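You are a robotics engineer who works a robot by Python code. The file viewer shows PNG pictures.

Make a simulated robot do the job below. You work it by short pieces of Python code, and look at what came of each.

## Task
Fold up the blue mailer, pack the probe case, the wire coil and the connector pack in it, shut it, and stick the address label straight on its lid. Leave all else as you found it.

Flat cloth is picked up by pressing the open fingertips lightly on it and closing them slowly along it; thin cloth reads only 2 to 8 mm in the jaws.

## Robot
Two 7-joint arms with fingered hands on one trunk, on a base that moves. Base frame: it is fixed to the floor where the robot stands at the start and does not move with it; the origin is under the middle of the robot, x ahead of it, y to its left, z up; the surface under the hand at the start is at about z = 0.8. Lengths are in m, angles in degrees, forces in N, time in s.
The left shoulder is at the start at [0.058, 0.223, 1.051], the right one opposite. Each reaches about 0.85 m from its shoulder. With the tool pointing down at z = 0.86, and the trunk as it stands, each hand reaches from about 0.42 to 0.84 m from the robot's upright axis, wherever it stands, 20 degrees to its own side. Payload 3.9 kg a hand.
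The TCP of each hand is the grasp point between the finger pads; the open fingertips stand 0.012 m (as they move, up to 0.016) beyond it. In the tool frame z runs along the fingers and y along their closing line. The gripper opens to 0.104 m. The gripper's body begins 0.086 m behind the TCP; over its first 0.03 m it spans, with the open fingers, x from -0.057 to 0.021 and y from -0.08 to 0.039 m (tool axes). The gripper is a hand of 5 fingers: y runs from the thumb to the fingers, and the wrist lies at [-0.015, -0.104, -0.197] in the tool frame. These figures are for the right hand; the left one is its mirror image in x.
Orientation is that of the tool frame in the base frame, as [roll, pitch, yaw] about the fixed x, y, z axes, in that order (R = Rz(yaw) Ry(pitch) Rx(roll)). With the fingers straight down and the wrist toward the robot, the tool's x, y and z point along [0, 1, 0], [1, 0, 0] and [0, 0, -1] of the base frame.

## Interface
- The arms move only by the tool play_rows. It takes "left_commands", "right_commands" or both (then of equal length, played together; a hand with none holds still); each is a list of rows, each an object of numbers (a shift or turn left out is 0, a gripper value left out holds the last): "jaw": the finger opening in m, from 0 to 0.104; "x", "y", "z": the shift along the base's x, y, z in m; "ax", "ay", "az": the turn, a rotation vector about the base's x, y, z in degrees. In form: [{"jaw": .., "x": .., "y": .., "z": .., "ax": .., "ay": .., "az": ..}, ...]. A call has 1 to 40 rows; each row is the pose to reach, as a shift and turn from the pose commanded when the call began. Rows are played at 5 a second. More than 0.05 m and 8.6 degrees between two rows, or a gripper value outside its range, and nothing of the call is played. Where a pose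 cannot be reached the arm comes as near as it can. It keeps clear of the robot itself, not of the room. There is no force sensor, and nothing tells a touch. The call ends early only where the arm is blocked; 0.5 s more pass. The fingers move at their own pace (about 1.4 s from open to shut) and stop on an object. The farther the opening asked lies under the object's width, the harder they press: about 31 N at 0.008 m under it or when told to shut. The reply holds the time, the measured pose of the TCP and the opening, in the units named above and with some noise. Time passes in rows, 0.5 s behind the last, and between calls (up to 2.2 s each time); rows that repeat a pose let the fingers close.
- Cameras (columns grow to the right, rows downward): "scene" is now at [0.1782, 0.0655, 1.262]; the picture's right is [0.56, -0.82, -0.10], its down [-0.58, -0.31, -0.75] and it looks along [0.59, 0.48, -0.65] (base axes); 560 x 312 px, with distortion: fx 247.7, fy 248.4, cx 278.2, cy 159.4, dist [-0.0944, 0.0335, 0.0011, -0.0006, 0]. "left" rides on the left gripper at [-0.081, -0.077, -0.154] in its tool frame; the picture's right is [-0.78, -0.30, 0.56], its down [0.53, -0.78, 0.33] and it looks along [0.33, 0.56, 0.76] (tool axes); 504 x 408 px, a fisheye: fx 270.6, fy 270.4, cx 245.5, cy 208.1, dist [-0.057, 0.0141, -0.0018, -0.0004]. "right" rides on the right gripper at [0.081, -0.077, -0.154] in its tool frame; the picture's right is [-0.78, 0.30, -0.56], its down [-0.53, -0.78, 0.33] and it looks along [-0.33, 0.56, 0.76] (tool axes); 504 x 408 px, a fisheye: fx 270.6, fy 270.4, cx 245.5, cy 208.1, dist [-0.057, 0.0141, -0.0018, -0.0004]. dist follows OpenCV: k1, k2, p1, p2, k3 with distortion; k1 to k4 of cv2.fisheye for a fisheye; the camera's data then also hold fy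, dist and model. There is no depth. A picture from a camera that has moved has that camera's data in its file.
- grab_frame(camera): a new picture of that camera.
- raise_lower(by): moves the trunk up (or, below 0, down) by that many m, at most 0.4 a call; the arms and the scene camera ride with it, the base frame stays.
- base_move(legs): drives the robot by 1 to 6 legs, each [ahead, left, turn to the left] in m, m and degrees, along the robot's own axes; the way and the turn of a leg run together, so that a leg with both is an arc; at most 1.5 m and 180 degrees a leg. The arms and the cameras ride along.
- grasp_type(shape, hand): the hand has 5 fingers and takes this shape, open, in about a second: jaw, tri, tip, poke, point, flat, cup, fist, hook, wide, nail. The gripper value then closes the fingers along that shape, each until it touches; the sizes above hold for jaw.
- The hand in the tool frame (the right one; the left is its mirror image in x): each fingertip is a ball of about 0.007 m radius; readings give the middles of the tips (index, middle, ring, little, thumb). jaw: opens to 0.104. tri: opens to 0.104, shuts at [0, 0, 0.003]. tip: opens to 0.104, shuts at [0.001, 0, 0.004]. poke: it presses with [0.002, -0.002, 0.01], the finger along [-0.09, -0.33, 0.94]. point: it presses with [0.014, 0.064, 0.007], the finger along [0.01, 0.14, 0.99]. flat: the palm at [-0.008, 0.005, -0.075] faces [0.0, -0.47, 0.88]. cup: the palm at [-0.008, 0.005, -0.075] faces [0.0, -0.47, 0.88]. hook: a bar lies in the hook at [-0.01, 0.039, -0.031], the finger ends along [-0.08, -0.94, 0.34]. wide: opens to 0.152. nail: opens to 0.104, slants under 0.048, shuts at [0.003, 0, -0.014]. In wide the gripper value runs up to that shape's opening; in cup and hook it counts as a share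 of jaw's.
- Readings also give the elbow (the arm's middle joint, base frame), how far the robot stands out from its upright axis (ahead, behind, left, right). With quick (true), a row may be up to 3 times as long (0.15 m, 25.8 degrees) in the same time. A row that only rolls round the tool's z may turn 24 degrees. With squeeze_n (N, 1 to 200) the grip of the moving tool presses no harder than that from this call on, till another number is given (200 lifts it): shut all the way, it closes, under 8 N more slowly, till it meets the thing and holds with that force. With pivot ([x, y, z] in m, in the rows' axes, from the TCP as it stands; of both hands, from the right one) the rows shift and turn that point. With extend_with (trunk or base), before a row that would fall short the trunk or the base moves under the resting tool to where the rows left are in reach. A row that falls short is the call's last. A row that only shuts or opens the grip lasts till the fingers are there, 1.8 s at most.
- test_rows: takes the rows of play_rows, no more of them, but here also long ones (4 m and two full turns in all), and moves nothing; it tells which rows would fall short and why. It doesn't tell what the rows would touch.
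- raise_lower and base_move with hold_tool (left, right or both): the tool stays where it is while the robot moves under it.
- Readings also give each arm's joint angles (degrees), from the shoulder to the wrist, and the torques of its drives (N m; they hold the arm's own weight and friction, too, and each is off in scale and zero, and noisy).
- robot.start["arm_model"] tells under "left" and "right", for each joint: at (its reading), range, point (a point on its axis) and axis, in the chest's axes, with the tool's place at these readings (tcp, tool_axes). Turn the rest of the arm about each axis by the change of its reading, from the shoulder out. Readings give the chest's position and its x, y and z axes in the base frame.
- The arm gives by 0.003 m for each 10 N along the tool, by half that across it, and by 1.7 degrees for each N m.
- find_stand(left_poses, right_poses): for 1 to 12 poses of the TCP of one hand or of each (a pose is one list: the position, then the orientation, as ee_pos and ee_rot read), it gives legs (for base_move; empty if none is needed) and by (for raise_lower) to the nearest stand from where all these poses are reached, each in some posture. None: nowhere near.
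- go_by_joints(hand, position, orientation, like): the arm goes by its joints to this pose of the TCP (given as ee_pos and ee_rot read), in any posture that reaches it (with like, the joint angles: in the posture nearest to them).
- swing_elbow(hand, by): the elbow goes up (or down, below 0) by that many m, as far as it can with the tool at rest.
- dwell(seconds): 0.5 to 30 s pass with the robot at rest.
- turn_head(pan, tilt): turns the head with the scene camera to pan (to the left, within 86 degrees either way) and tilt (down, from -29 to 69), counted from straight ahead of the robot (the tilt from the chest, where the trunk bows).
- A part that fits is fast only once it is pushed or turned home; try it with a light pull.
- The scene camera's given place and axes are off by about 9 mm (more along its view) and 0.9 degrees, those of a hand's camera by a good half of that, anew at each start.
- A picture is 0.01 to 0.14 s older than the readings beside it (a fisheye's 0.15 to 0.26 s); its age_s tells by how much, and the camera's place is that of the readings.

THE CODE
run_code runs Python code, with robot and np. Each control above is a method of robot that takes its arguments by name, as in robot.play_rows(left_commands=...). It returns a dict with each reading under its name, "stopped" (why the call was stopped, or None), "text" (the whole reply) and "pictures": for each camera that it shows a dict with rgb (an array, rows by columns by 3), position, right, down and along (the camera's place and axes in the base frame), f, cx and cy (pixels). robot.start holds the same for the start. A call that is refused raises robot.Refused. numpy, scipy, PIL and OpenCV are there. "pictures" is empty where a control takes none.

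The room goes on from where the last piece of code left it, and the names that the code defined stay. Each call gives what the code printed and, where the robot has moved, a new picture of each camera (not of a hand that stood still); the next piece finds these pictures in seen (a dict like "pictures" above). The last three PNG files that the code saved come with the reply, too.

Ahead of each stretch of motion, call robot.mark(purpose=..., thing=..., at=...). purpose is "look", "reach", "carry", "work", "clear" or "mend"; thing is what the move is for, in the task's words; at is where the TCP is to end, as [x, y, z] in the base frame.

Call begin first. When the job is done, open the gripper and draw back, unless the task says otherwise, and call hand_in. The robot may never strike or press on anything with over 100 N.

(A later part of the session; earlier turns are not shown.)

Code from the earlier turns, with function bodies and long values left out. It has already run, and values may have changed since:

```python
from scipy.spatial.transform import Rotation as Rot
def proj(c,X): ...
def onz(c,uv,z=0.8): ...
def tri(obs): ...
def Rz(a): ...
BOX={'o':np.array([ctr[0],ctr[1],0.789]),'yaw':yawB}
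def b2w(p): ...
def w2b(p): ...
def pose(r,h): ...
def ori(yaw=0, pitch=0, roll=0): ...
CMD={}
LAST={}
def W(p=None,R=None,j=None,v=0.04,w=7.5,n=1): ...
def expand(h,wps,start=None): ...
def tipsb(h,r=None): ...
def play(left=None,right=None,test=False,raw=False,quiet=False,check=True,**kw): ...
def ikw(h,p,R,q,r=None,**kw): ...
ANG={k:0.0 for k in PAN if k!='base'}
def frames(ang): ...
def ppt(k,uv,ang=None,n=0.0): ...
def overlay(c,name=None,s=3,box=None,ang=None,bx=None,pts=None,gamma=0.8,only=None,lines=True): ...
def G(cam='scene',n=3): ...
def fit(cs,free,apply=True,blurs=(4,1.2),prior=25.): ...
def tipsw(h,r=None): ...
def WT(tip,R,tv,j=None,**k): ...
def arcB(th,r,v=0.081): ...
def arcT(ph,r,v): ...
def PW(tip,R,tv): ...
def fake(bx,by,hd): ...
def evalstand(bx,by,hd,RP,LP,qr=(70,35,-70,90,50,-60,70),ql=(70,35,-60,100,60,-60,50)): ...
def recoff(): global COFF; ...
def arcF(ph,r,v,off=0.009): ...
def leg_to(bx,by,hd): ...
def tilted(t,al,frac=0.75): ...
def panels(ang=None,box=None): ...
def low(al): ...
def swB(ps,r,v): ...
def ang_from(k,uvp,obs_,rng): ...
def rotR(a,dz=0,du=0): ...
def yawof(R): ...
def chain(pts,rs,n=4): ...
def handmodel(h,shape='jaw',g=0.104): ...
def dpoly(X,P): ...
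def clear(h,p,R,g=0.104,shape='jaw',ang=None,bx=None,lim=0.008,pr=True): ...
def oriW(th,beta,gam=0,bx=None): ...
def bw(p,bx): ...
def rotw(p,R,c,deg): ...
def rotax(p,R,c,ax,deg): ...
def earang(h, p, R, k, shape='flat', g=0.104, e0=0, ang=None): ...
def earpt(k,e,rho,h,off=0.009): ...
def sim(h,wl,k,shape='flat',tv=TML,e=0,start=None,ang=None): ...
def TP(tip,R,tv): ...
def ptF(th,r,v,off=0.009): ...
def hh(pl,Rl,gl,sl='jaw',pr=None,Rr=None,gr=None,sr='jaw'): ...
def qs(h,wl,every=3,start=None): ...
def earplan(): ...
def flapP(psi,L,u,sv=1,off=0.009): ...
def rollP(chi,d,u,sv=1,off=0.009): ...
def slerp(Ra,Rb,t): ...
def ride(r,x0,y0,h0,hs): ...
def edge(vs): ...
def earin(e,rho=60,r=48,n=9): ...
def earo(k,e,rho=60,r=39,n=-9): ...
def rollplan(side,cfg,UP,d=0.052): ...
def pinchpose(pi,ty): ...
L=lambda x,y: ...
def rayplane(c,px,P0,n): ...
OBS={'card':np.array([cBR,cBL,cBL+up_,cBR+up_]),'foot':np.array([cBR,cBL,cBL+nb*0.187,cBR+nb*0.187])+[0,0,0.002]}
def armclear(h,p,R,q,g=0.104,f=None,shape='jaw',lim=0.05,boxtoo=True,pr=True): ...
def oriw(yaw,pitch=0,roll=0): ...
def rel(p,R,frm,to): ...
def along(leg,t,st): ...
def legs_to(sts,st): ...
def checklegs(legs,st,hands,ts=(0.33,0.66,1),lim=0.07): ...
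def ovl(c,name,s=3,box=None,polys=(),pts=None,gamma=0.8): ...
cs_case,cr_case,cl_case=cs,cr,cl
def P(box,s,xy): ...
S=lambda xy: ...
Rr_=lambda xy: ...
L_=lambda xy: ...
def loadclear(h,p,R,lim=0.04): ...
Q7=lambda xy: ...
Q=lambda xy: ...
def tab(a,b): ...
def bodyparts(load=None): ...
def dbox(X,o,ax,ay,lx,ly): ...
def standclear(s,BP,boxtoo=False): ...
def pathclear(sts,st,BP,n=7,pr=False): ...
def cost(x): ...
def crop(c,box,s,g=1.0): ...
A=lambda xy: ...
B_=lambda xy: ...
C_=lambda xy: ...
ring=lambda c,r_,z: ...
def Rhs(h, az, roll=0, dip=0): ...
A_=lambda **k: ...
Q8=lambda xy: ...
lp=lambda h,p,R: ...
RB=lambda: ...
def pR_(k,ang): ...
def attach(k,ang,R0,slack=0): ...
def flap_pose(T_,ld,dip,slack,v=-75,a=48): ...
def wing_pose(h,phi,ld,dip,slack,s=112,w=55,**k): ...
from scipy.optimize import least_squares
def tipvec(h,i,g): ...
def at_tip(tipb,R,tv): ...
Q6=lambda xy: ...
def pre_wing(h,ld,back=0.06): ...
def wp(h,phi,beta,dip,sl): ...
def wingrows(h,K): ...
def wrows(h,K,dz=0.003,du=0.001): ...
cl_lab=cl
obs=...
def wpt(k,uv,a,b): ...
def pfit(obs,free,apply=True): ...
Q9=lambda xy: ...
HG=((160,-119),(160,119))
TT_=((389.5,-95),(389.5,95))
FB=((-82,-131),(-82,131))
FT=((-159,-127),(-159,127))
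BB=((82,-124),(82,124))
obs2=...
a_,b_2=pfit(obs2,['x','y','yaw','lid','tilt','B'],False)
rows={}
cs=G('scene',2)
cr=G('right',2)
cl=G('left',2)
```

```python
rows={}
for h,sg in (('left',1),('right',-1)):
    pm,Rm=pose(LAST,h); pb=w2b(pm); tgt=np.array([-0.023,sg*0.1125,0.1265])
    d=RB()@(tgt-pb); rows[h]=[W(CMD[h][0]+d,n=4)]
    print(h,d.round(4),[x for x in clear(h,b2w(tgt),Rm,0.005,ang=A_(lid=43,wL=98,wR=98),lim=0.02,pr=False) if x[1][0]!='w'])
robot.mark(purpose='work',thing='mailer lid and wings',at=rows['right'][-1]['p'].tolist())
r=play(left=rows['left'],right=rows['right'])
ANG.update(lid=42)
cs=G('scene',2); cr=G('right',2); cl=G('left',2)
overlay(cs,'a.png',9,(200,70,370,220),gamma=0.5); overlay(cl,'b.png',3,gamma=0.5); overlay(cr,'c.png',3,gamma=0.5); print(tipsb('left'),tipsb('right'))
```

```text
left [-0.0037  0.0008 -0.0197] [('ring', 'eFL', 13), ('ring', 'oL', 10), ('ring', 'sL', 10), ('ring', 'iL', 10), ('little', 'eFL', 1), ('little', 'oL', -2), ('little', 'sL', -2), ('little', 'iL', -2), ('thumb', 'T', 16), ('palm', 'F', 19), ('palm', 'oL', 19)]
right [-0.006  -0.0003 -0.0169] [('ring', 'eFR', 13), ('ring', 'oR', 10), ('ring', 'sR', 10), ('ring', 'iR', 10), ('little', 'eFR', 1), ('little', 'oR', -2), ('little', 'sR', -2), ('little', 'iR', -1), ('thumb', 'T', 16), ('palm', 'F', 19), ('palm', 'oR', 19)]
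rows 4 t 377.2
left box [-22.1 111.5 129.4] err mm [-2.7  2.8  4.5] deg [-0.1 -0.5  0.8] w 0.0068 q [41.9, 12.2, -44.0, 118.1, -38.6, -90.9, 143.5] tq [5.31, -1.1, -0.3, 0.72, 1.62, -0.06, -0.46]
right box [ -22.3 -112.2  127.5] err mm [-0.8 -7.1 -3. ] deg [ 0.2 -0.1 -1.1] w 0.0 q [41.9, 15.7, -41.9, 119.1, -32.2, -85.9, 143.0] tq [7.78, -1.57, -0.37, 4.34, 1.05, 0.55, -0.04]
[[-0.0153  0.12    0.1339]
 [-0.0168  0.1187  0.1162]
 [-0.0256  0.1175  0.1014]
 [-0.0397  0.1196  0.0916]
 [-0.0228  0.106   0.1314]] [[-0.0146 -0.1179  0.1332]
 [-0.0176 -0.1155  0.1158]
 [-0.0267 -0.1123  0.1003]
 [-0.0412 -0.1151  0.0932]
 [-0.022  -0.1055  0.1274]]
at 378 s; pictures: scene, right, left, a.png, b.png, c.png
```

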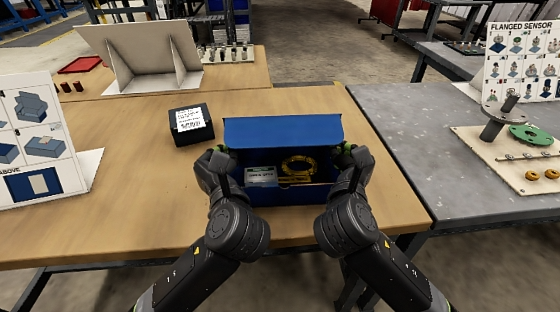

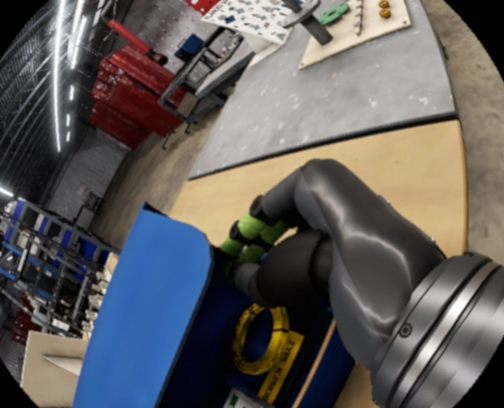

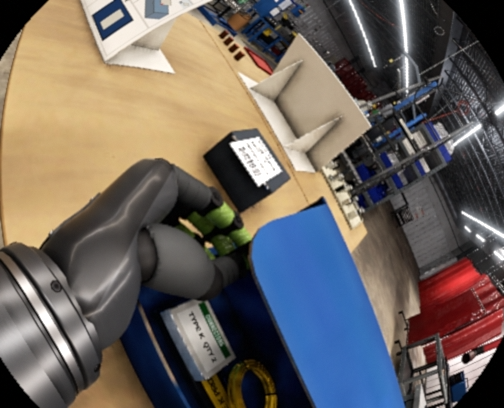

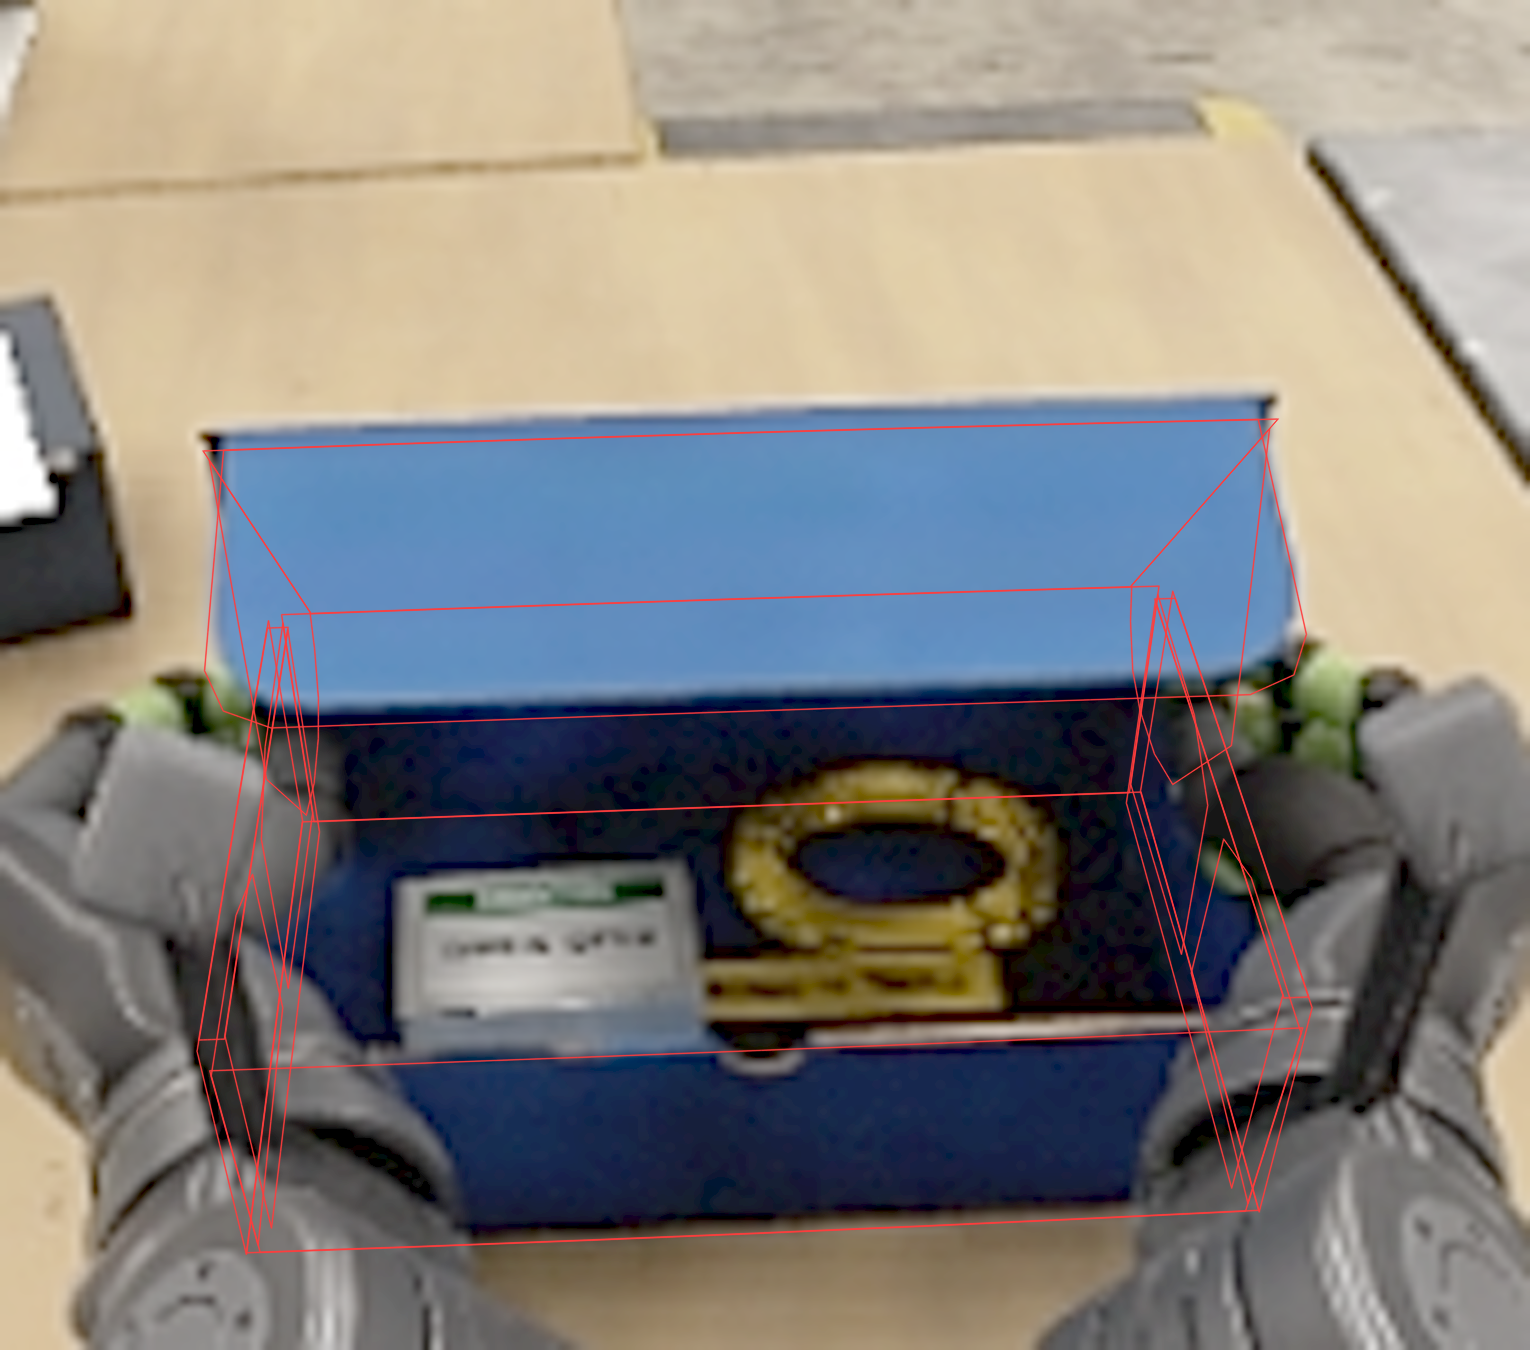

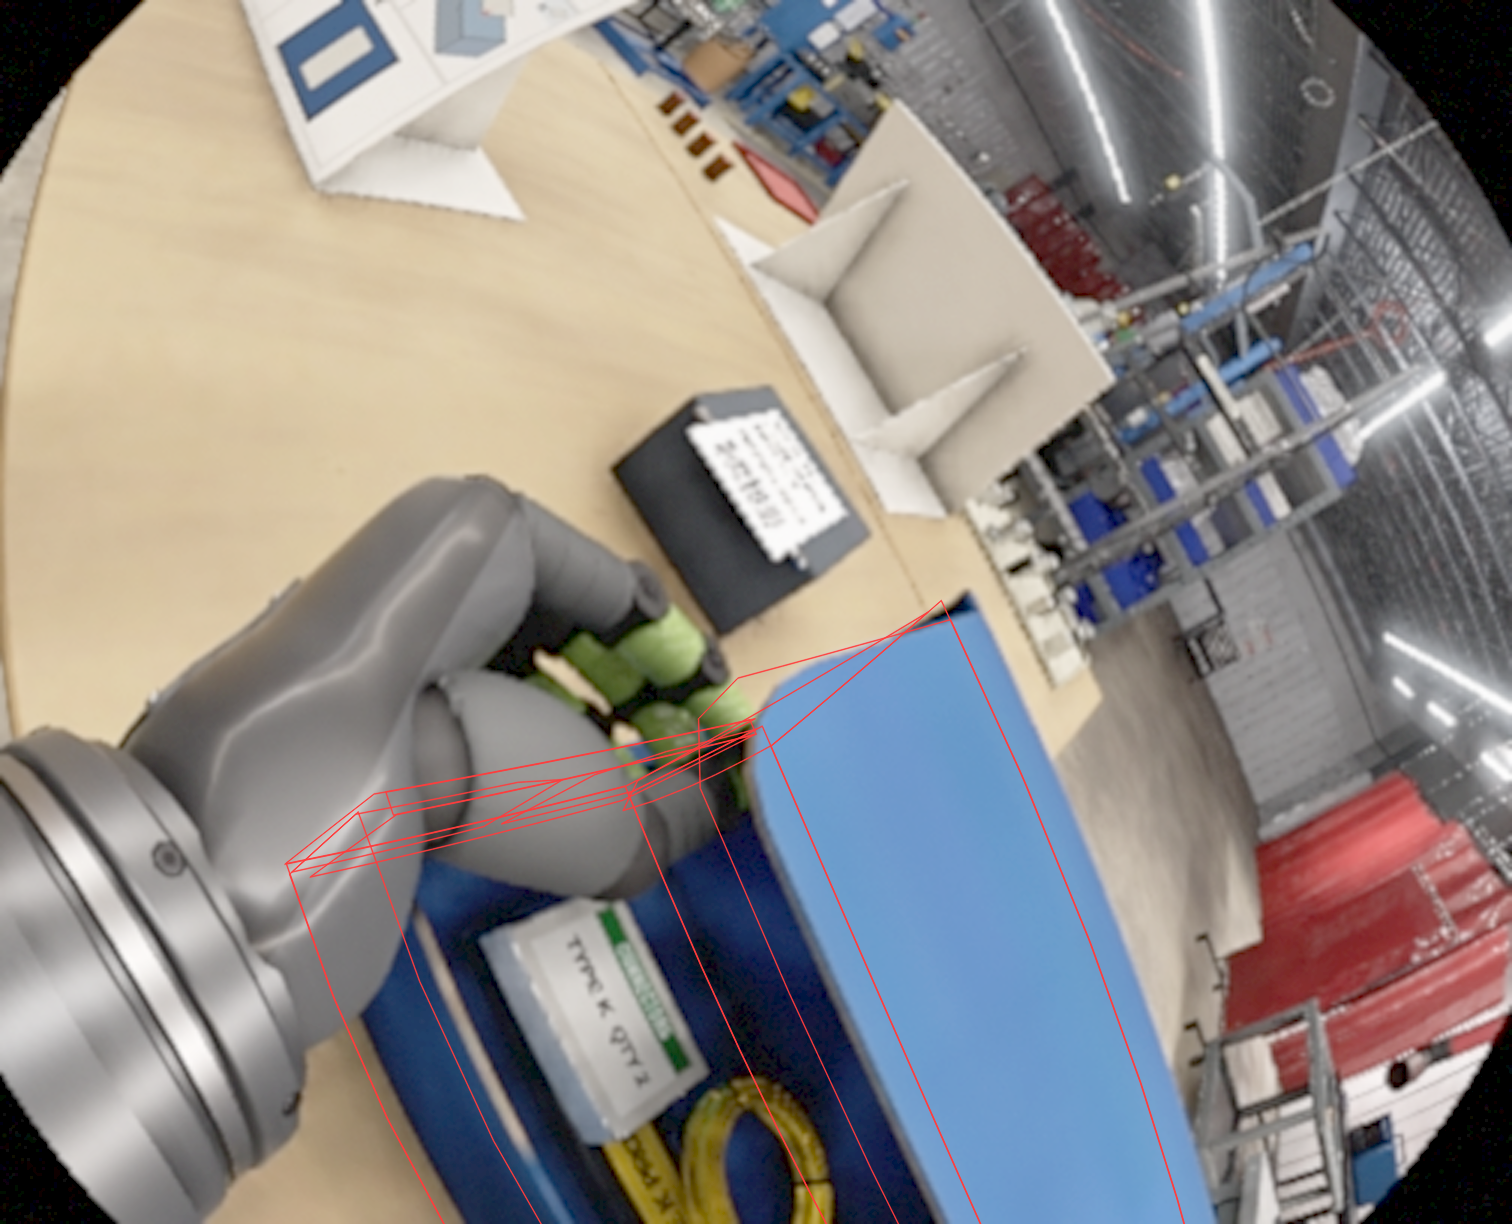

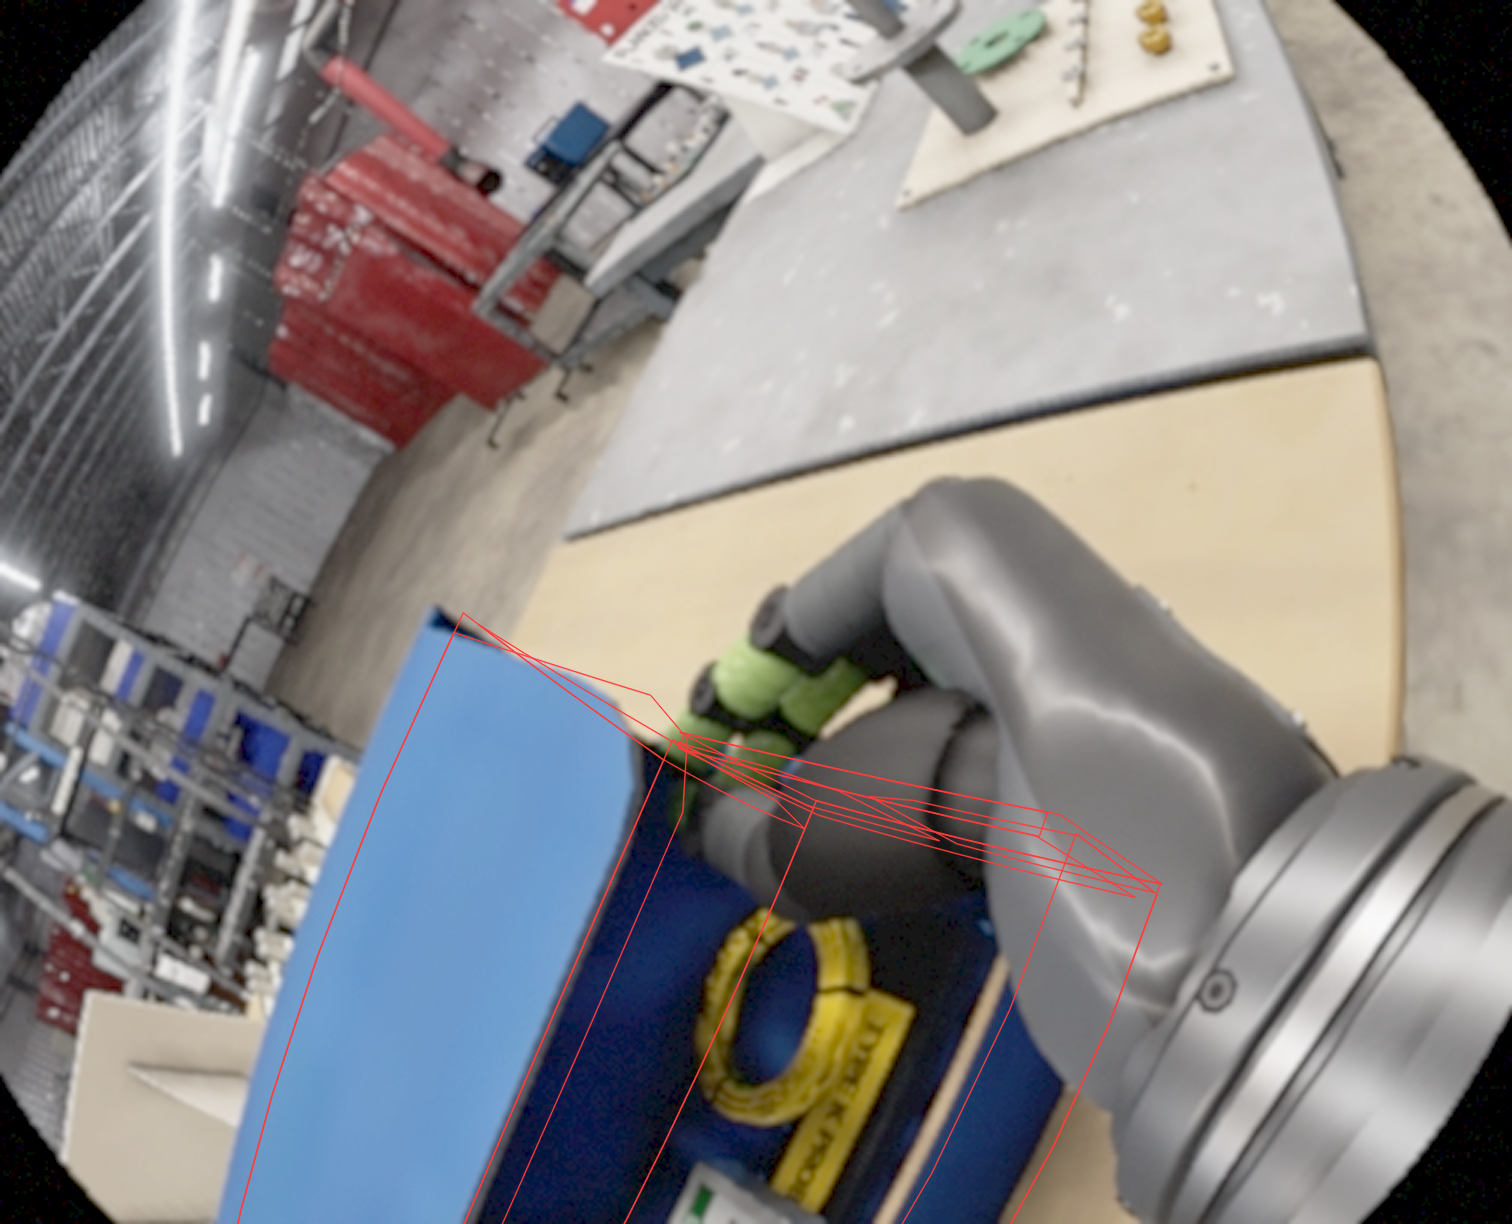

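```python
cl_lab2=cl
crop(cl_lab,(180,130,285,225),12,0.7).save('a.png'); crop(cl_lab2,(195,120,300,215),12,0.7).save('b.png'); crop(cr_case,(245,300,370,408),11,0.7).save('c.png')
```

```text
at 378 s; pictures: a.png, b.png, c.png
```

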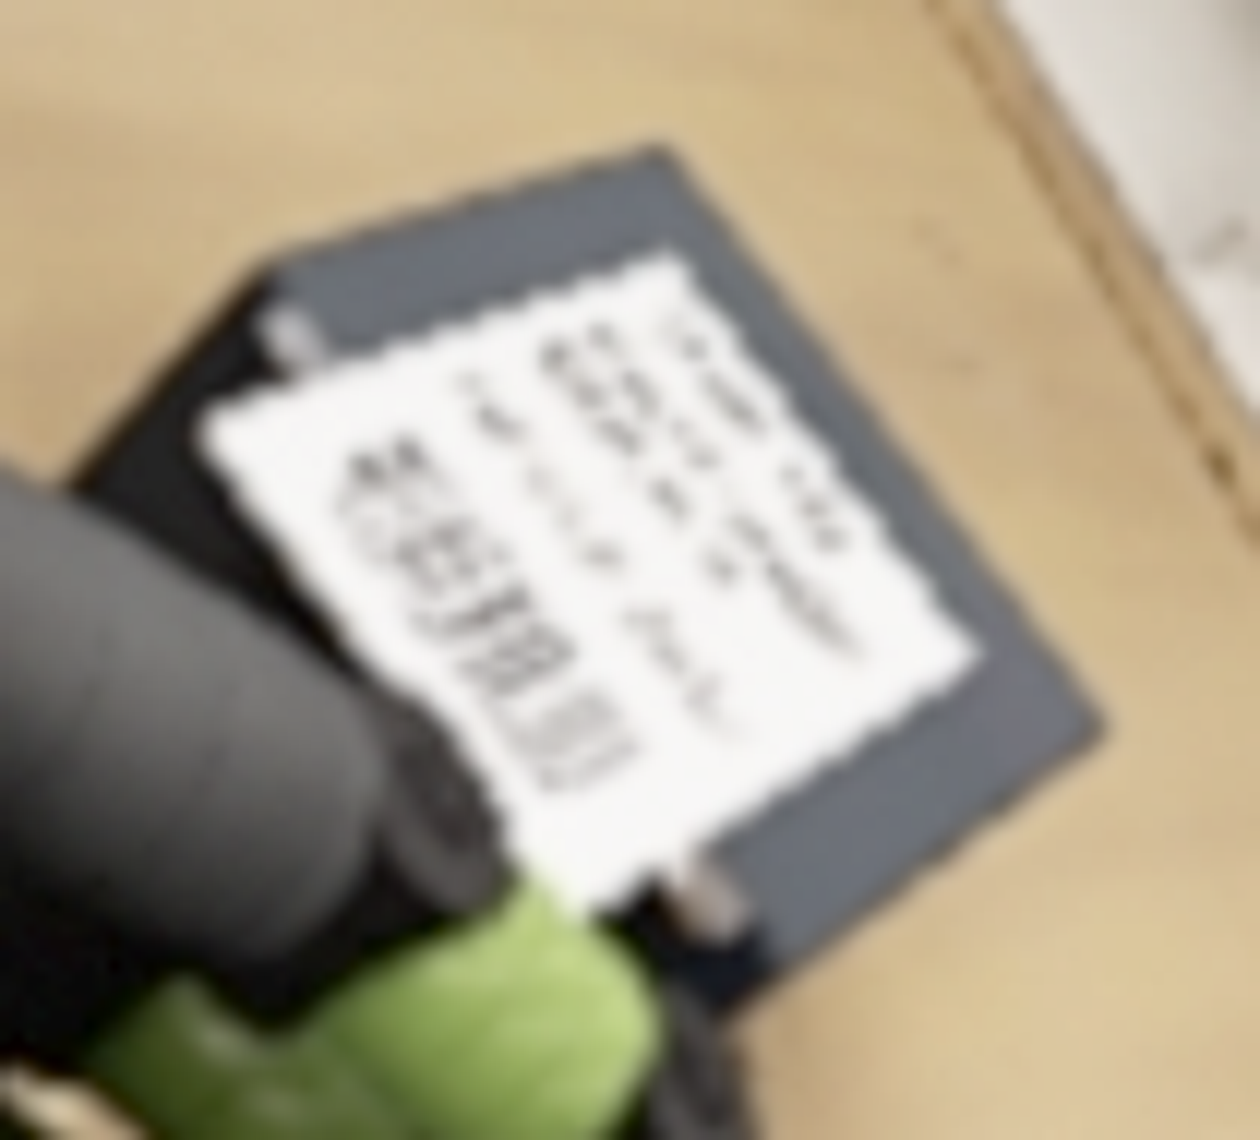

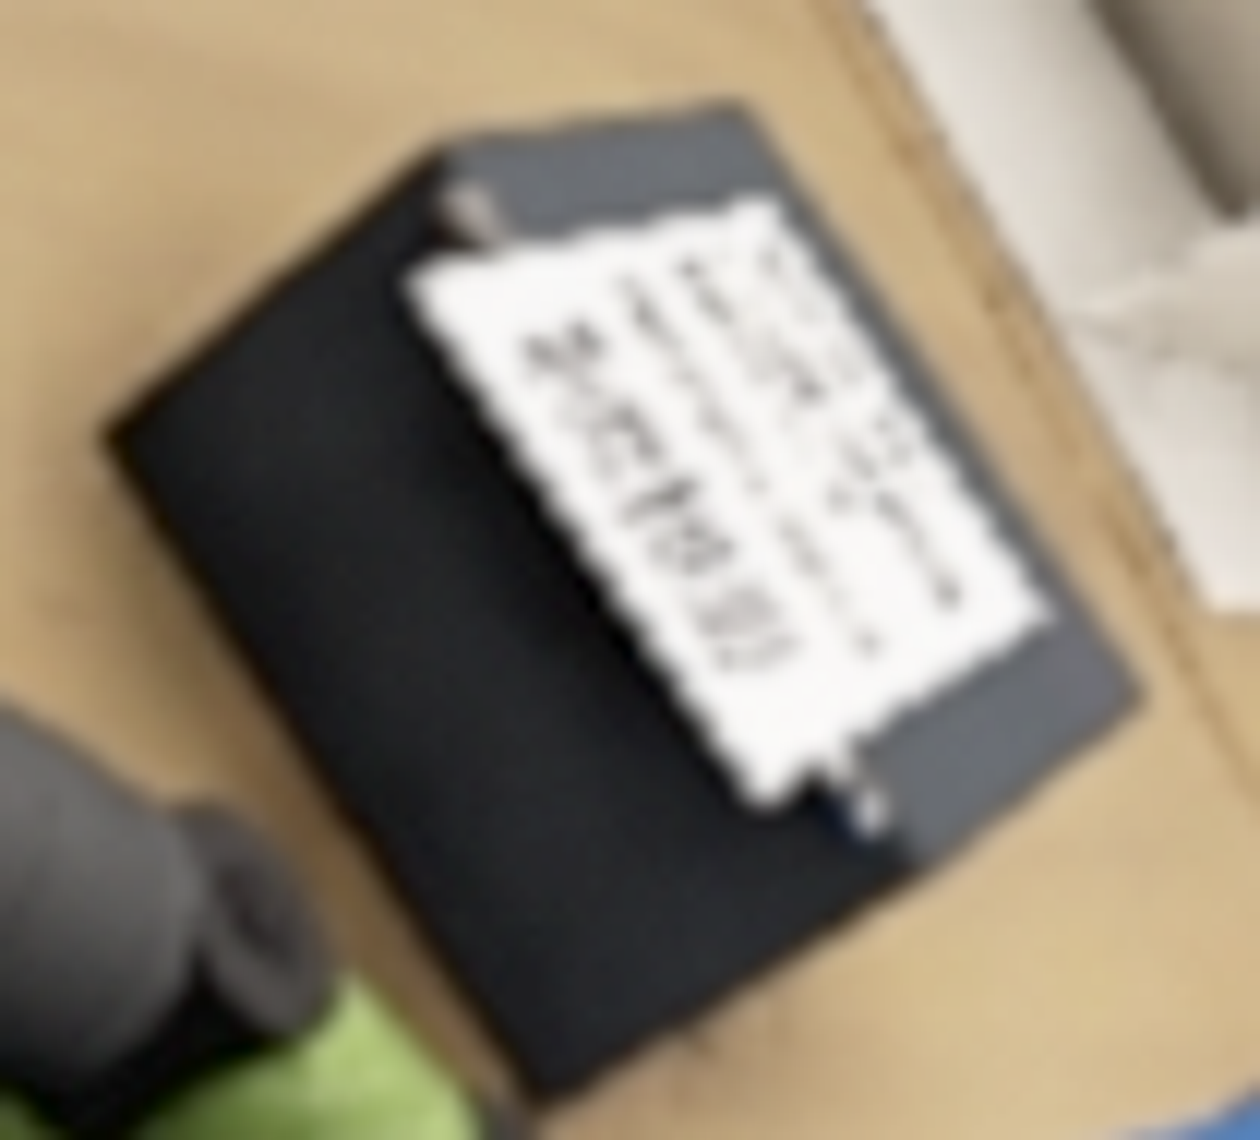

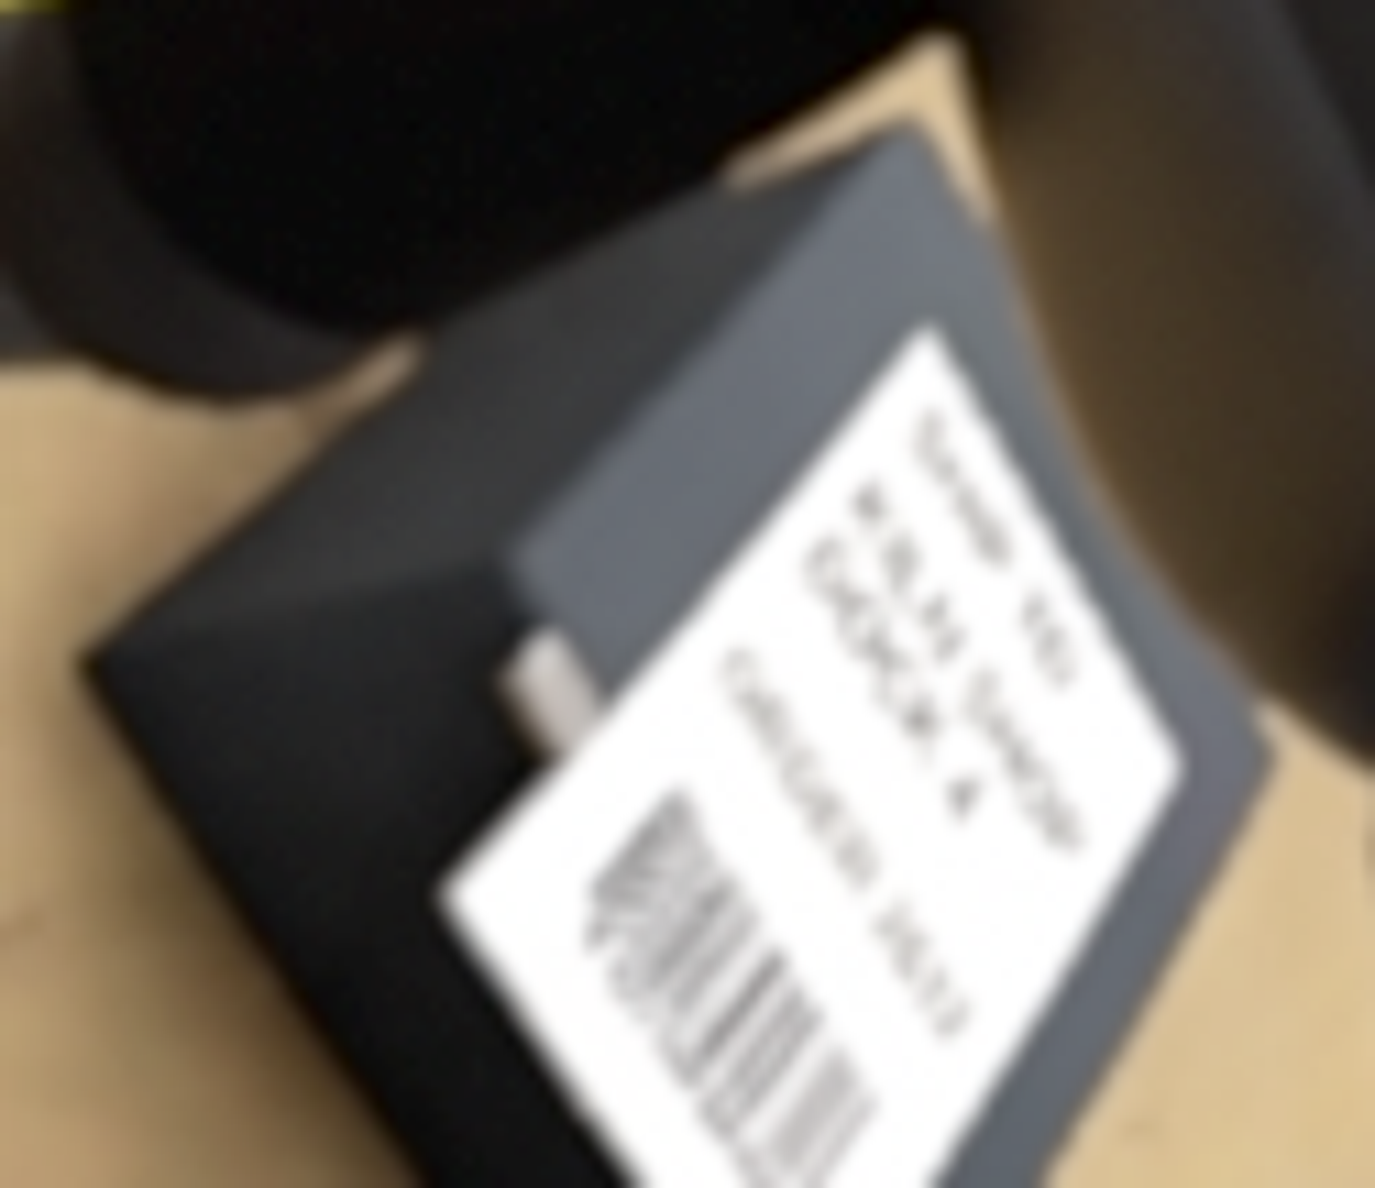

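```python
A=lambda xy:(cl_lab,P((180,130),12,xy)); B_=lambda xy:(cl_lab2,P((195,120),12,xy)); C_=lambda xy:(cr_case,P((245,300),11,xy))
T={'NL':[A((190,422)),B_((398,278)),C_((435,895))],'NR':[A((575,925)),B_((762,815))],'FL':[A((675,252)),B_((775,196)),C_((930,320))],'FR':[A((985,655)),B_((1058,615)),C_((1190,765))],
'dNL':[A((268,262)),B_((442,148)),C_((505,560))],'dFL':[A((665,145)),B_((742,100)),C_((908,120))],'dFR':[A((1112,725)),B_((1148,692)),C_((1278,752))],'dNR':[A((775,985)),B_((915,875))],'bNL':[B_((98,432)),C_((72,660))],'bar':[A((270,315)),B_((455,190)),C_((520,655))]}
LB={}
for k,o in T.items():
    X,e=tri(o); LB[k]=X; print(k,X.round(4),np.round(e,4))
print('bNR',onz(*B_((535,1112)),0.8))
d=LB['FL']-LB['NL']; print('len',np.linalg.norm(d),np.degrees(np.arctan2(d[1],d[0])),np.degrees(np.arcsin(d[2]/np.linalg.norm(d))),'w',np.linalg.norm(LB['FR']-LB['FL']),'overhang',(LB['bar']-LB['NL'])@d/np.linalg.norm(d))
crop(cs_case,(190,135,260,260),9,1).save('a.png'); crop(cr_case,(70,80,200,185),10,1).save('b.png')
```

```text
NL [0.5299 0.3473 0.8752] [0.0005 0.0016 0.002 ]
NR [0.5605 0.2743 0.8772] [0.0011 0.0011]
FL [0.638  0.3912 0.8773] [0.0001 0.0028 0.0027]
FR [0.6667 0.319  0.8783] [0.0007 0.0024 0.0022]
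dNL [0.5565 0.3788 0.8724] [0.0007 0.0025 0.003 ]
dFL [0.6525 0.4185 0.8737] [0.0003 0.0024 0.0027]
dFR [0.698  0.3115 0.8743] [0.0001 0.0021 0.0021]
dNR [0.5904 0.2666 0.8779] [0.0004 0.0004]
bNL [0.5549 0.3785 0.8034] [0.0026 0.0026]
bar [0.552  0.3684 0.8742] [0.0001 0.0023 0.0024]
bNR [[0.6057 0.2724 0.8   ]]
len 0.11670197022868041 22.13679024521313 1.0340055607052712 w 0.07771181331155905 overhang 0.028399587688094936
at 378 s; pictures: a.png, b.png
```

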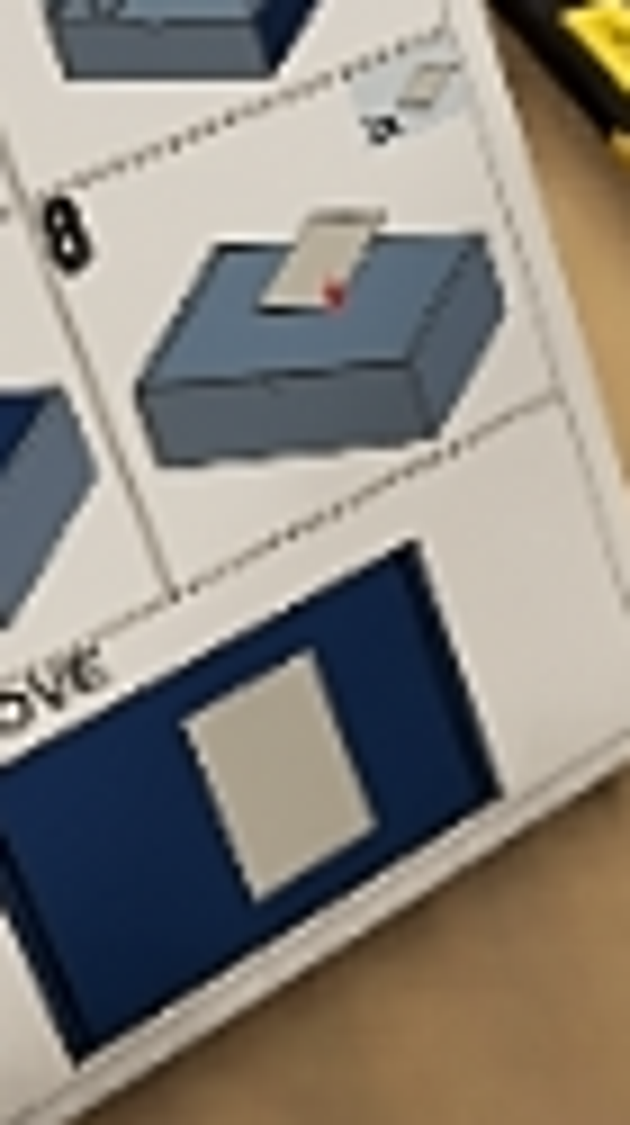

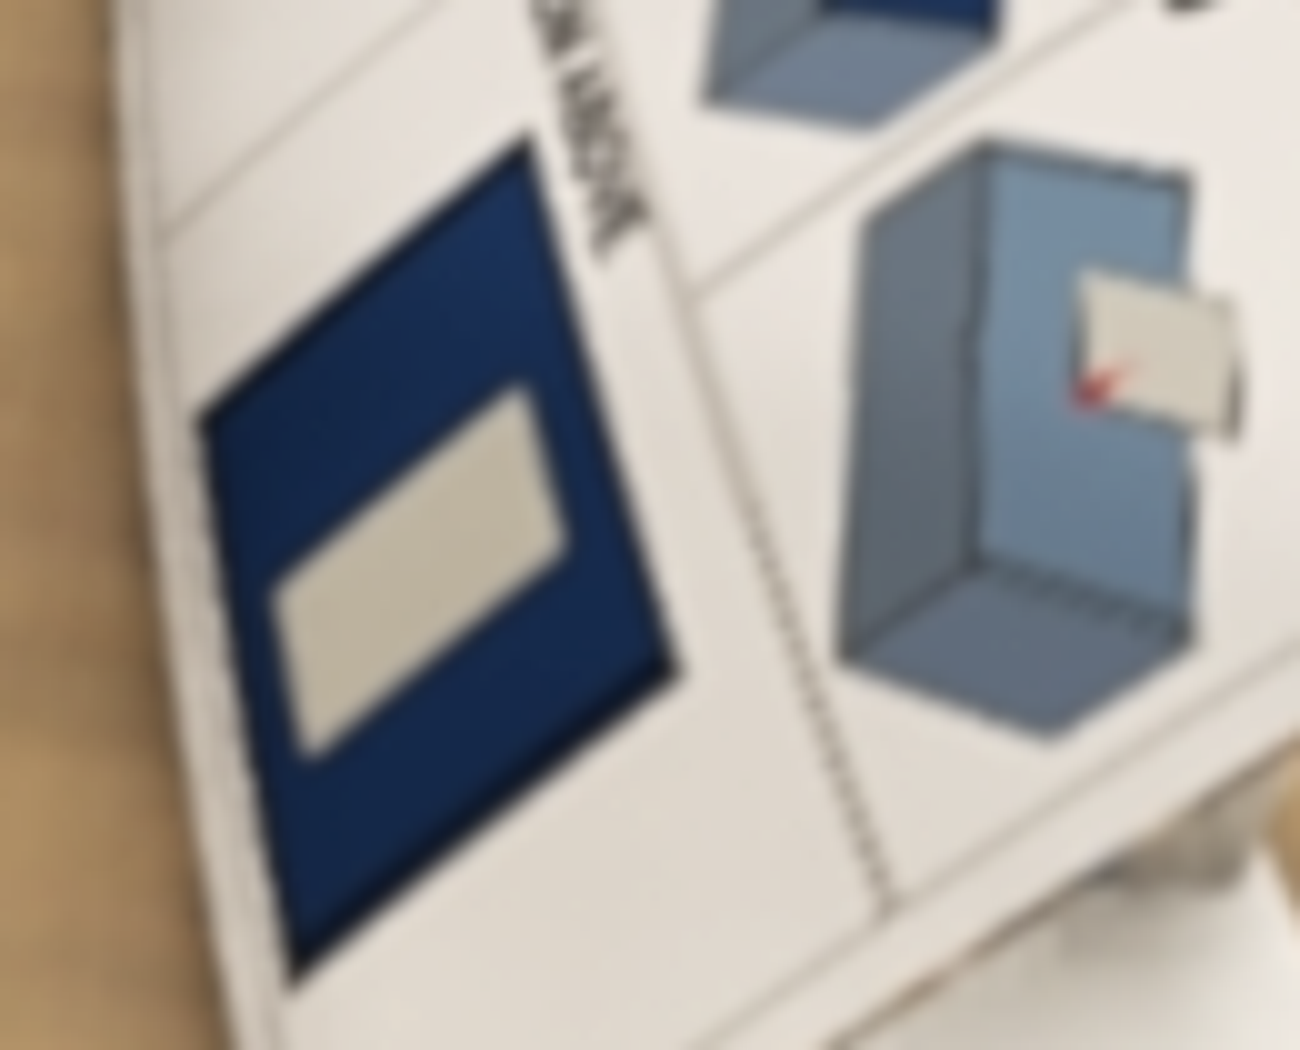

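```python
LD=np.array([np.cos(np.radians(22)),np.sin(np.radians(22)),0]); LN=np.cross([0,0,1],LD)
LC=np.array([0.5455,0.311,0.877])
OBS['label']=np.array([LC+0.0385*LN,LC-0.0385*LN,LC-0.0385*LN+0.116*LD,LC+0.0385*LN+0.116*LD])
BOX['o']=np.array([0.426,0.0625,0.8]); ANG.update(B=89,lid=41,wL=88,wR=88,T=68)
def th2ang(th,T_,**k): return A_(lid=90-th+90-ANG['B'],T=T_,**k)
def straddle(th,T_,yaw=20,a=45,d=35,v=0,dt=0,df=0):
    ang=th2ang(th,T_)
    Pt=ppt('T',(317+a,v),ang,-8.5-dt); Pf=ppt('lid',(317-d,v),ang,-8.5-df)
    du=Pf[0]-Pt[0]; dh=Pf[2]-Pt[2]; hor=(du+0.006*np.sin(np.radians(yaw)))/np.cos(np.radians(yaw))
    pit=np.degrees(np.arctan2(dh,hor)); g=np.hypot(hor,dh)-0.015; R=ori(yaw,pit,0)
    return b2w(Pt)-R@np.array([0,-0.008-g/2,0.003]),R,g,ang,pit
f=fake(-0.12,0.055,1)
q=np.array([80,30,-70,110,30,-90,70.])
for th_,T_ in ((52,68),(44,72),(37,86),(31,102),(26,102),(20,101)):
    p,R,g,ang,pit=straddle(th_,T_,25); q,e,a,Ps=ikw('right',p,R,q,f,it=150)
    print(th_,T_,(w2b(p)*1000).round(),'pit',round(pit),'g',round(g,3),q.round(),'e%.3f'%e,'tip',(ppt('T',(389.5,0),ang)*1000).round()[[0,2]],clear('right',p,R,g,ang=ang,lim=0.008,pr=False))
for yaw,pit,rol in ((-90,25,0),(-80,25,5),(-75,20,0)):
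    Rb=ori(yaw,pit,rol); pb=b2w([0.0985,0.01,0.052])
    q,e,a,Ps=ikw('left',pb,Rb,np.array([85,20,-65,60,80,-70,-30.]),f,it=150)
    print(yaw,pit,rol,q.round(),'e%.3f'%e,[clear('left',pb,Rb,0.012,ang=th2ang(t_,68),lim=0.008,pr=False) for t_ in (60,20)])
for dy in (0,-25):
    q=np.array([50,20,-30,90,30,-30,30.])
    for nm,p,R in (('pick',LC+0.012*LD,oriw(22+dy,55,0)),('put',b2w([-0.047,-0.02,0.095]),ori(dy,55,0))):
        q,e,a,Ps=ikw('left',p,R,q,f,it=200); print(dy,nm,q.round(),'e%.3f'%e,Ps[3].round(2))
```

```text
52 68 [-19.  18. 192.] pit -12 g 0.071 [121.  19. -88.  92.  91. -81.  48.] e0.000 tip [-82. 182.] [('index', 'lid', 0), ('middle', 'lid', 5), ('thumb', 'T', 1)]
44 72 [-34.  18. 175.] pit -3 g 0.07 [117.  24. -86. 106.  80. -78.  58.] e0.000 tip [-93. 154.] [('index', 'lid', 0), ('middle', 'lid', 4), ('thumb', 'T', 1)]
37 86 [-42.  17. 155.] pit 10 g 0.065 [109.  29. -83. 120.  60. -76.  68.] e0.000 tip [-89. 118.] [('index', 'lid', 0), ('middle', 'lid', 4), ('thumb', 'T', 1)]
31 102 [-44.  14. 137.] pit 24 g 0.057 [ 96.  33. -79. 131.  35. -78.  72.] e0.000 tip [-74.  91.] [('index', 'lid', 0), ('middle', 'lid', 3), ('thumb', 'T', 1)]
26 102 [-49.  13. 126.] pit 28 g 0.056 [ 87.  33. -76. 134.  25. -80.  71.] e0.000 tip [-75.  77.] [('index', 'lid', 0), ('middle', 'lid', 3), ('thumb', 'T', 1)]
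20 101 [-53.  12. 112.] pit 33 g 0.056 [ 72.  32. -68. 137.  12. -80.  63.] e0.000 tip [-75.  61.] [('index', 'lid', 0), ('middle', 'lid', 2), ('ring', 'lid', 7), ('thumb', 'F', 6), ('thumb', 'T', 1)]
-90 25 0 [ 76.  19. -50.  59. 108. -71. -63.] e0.000 [[('index', 'B', -1), ('index', 'lid', -1), ('thumb', 'B', -1), ('thumb', 'lid', -1)], [('index', 'B', -1), ('index', 'lid', -1), ('thumb', 'B', -1), ('thumb', 'lid', -1)]]
-80 25 5 [ 72.  26. -52.  76.  97. -55. -48.] e0.000 [[('index', 'B', 1), ('index', 'lid', 1), ('thumb', 'B', -12), ('thumb', 'lid', -13), ('palm', 'lid', 0), ('palm', 'wL', 7), ('wrist', 'lid', 5), ('wrist', 'wL', 5), ('cam', 'lid', 8), ('cam', 'wL', -9)], [('index', 'B', 1), ('index', 'lid', 1), ('thumb', 'B', -12), ('thumb', 'lid', -12)]]
-75 20 0 [ 76.  25. -55.  75.  95. -58. -39.] e0.000 [[('index', 'B', 4), ('index', 'lid', 5), ('thumb', 'B', -9), ('thumb', 'lid', -10), ('cam', 'lid', -7), ('cam', 'wL', -16)], [('index', 'B', 4), ('index', 'lid', 5), ('thumb', 'B', -9), ('thumb', 'lid', -8)]]
0 pick [ 38.  25. -32. 107. -40. -63.  63.] e0.000 [0.12 0.41 0.79]
0 put [ 25.  -1. -58. 124. -62. -74.  47.] e0.000 [0.06 0.26 0.74]
-25 pick [ 33.  38. -24. 108. -14. -33.  55.] e0.000 [0.08 0.48 0.82]
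-25 put [ 35.  21. -56. 133. -31. -59.  52.] e0.000 [0.1  0.38 0.77]
at 378 s; pictures: none, as the robot has not moved
```

```python
f=fake(-0.13,0.055,1); Rnow=CMD['left'][1]; Rlab=oriw(0,55,0); res=[]
angs=[th2ang(t_,68) for t_ in (62,25)]; PS=[panels(a) for a in angs]
HM=handmodel('left','jaw',0.006); tt=HM['thumb'][-1][:3]
def dist(S_,Ps): return min((dpoly(S_[:,:3],Ps[k])-S_[:,3]-0.0015).min() for k in ('B','lid','wL','oL','sL','T'))
for yaw in (0,-20,-40,-60):
  for pit in (-20,-10,0,10):
    for rol in (-45,-30,-15,0):
        R=ori(yaw,pit,rol); p=b2w([0.0915,0.035,0.068])-R@tt
        allp={k:np.c_[S_[:,:3]@R.T+p,S_[:,3]] for k,S_ in HM.items()}
        body=np.vstack([allp['palm'],allp['wrist'],allp['cam'],allp['thumb'][:6]]); fing=np.vstack([allp[k] for k in ('index','middle','ring','little','thumb')])
        d1=min(dist(body,P_) for P_ in PS); d2=min(dist(fing,P_) for P_ in PS)
        if d1>0.004 and d2>-0.003:
            q,e,a,_=ikw('left',p,R,np.array([80,25,-60,70,70,-60,20.]),f,it=100)
            rot=np.degrees(Rot.from_matrix(R@Rnow.T).magnitude()); rot2=np.degrees(Rot.from_matrix(R@Rlab.T).magnitude())
            res.append((round(rot+rot2),yaw,pit,rol,round(rot),round(d1,3),round(d2,3),q.round().tolist(),round(e,3)))
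for x in sorted(res)[:14]: print(x)
print((RB().T@ori(0,0,-30))[:,2].round(2))
```

```text
(176, 0, -20, -30, 96, np.float64(0.008), np.float64(-0.002), [91.0, 26.0, -72.0, 74.0, 79.0, -69.0, 63.0], np.float64(0.0))
(182, 0, -20, -15, 106, np.float64(0.011), np.float64(-0.002), [98.0, 19.0, -81.0, 67.0, 79.0, -76.0, 58.0], np.float64(0.0))
(184, -20, -10, -30, 109, np.float64(0.008), np.float64(-0.002), [87.0, 25.0, -66.0, 72.0, 84.0, -66.0, 36.0], np.float64(0.0))
(185, -20, -10, -45, 102, np.float64(0.006), np.float64(-0.002), [79.0, 27.0, -58.0, 70.0, 91.0, -62.0, 33.0], np.float64(0.0))
(187, -20, -10, -15, 117, np.float64(0.007), np.float64(-0.003), [94.0, 22.0, -74.0, 72.0, 77.0, -70.0, 38.0], np.float64(0.0))
(192, 0, -20, 0, 117, np.float64(0.012), np.float64(-0.002), [104.0, 11.0, -89.0, 60.0, 79.0, -82.0, 52.0], np.float64(0.0))
(195, -20, -20, -45, 105, np.float64(0.013), np.float64(-0.001), [84.0, 23.0, -61.0, 61.0, 95.0, -70.0, 34.0], np.float64(0.0))
(196, -20, -20, -30, 113, np.float64(0.014), np.float64(-0.001), [92.0, 20.0, -70.0, 60.0, 91.0, -73.0, 33.0], np.float64(0.0))
(199, -40, 10, -45, 115, np.float64(0.005), np.float64(-0.002), [74.0, 22.0, -46.0, 61.0, 103.0, -65.0, -7.0], np.float64(0.0))
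(200, -40, 0, -30, 122, np.float64(0.008), np.float64(-0.002), [84.0, 23.0, -60.0, 65.0, 94.0, -66.0, 4.0], np.float64(0.0))
(200, -20, -20, -15, 122, np.float64(0.014), np.float64(-0.001), [98.0, 16.0, -78.0, 59.0, 86.0, -77.0, 32.0], np.float64(0.0))
(205, -40, 0, -45, 118, np.float64(0.011), np.float64(-0.001), [80.0, 20.0, -52.0, 55.0, 103.0, -70.0, -1.0], np.float64(0.0))
(208, -20, -20, 0, 131, np.float64(0.011), np.float64(-0.002), [102.0, 11.0, -85.0, 58.0, 81.0, -80.0, 30.0], np.float64(0.0))
(210, -40, -10, -30, 126, np.float64(0.015), np.float64(-0.001), [89.0, 18.0, -65.0, 54.0, 97.0, -74.0, 6.0], np.float64(0.0))
[ 0.   -0.5  -0.87]
at 378 s; pictures: none, as the robot has not moved
```

```python
Rb=ori(-20,-12,-35); Rst=ori(25,-3,0)
rows={}
for h,sg in (('left',1),('right',-1)):
    p0,R0,_=CMD[h]; up=np.array([0,0,0.005])
    w0=[W(p0+up*0.6,j=0.016),W(p0+up,j=0.032),W(p0+up+[0,0,0.004]-0.055*R0[:,2],v=0.022)]
    if h=='left': w0+=[W(b2w([-0.085,0.185,0.155]),slerp(R0,Rb,0.3),0.025),W(b2w([-0.035,0.21,0.15]),slerp(R0,Rb,0.7),0.015),W(b2w([0.025,0.2,0.14]),Rb,0.006)]
    else: w0+=[W(b2w([-0.135,-0.135,0.19]),slerp(R0,Rst,0.25),0.045),W(b2w([-0.145,-0.07,0.25]),slerp(R0,Rst,0.65),0.06),W(b2w([-0.11,0.015,0.265]),Rst,0.072)]
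    rows[h]=w0
    for i,a in enumerate(expand(h,w0)):
        o=[]
        for th_ in (50,62): o+=[x for x in clear(h,*a,ang=th2ang(th_,68),lim=0.008,pr=False)]
        if o and i>1: print(h,i,o)
print(len(expand('left',rows['left'])),len(expand('right',rows['right'])))
_=play(left=rows['left'],right=rows['right'],test=True)
```

```text
left 2 [('index', 'wL', 6), ('middle', 'wL', 3), ('ring', 'wL', 8), ('little', 'oL', 5), ('little', 'sL', 5), ('index', 'wL', 6), ('little', 'oL', 5), ('little', 'sL', 5)]
right 2 [('index', 'wR', 4), ('middle', 'wR', 2), ('ring', 'wR', 5), ('index', 'wR', 5)]
21 23
23 rows: every row is in reach
left fingertips at the last pose, as now bent (base frame): [[0.445, 0.254, 0.937], [0.447, 0.267, 0.926], [0.449, 0.284, 0.921], [0.453, 0.299, 0.925], [0.432, 0.263, 0.939]]
right fingertips at the last pose, as now bent (base frame): [[0.317, 0.078, 1.056], [0.326, 0.062, 1.056], [0.329, 0.047, 1.061], [0.335, 0.038, 1.072], [0.308, 0.065, 1.057]]
at 378 s; pictures: scene
```

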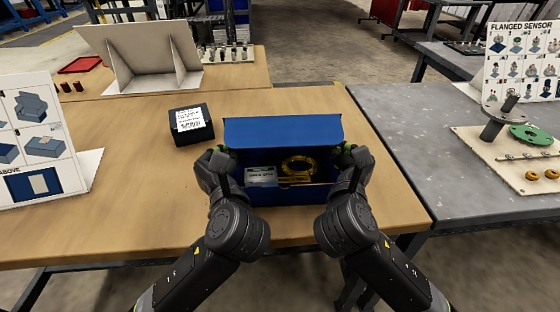

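```python
robot.mark(purpose='clear',thing='mailer wings',at=rows['right'][2]['p'].tolist())
r=play(left=rows['left'][:2]+[W()]+rows['left'][2:3],right=rows['right'][:2]+[W()]+rows['right'][2:3])
cs=G('scene',2); cr=G('right',2); cl=G('left',2)
overlay(cs,'a.png',9,(200,70,370,220),gamma=0.45); overlay(cl,'b.png',3,gamma=0.45,lines=False); overlay(cr,'c.png',3,gamma=0.45,lines=False)
```

```text
rows 6 t 380.1
left box [-77.4 125.  139.1] err mm [ 0.1 -1.3 -3. ] deg [-0.4  0.4 -0.2] w 0.0336 q [38.4, 14.6, -44.5, 129.9, -38.8, -97.2, 139.1] tq [10.76, -0.36, 2.72, 3.98, -0.85, 0.82, -0.12]
right box [ -81.3 -123.9  143.7] err mm [-1.7  1.  -4. ] deg [ 0.2  0.3 -0. ] w 0.0323 q [38.5, 19.0, -41.6, 131.3, -31.3, -92.3, 139.2] tq [10.73, 0.29, 2.53, 4.64, -0.73, 1.02, 0.06]
at 380 s; pictures: scene, right, left, a.png, b.png, c.png
```

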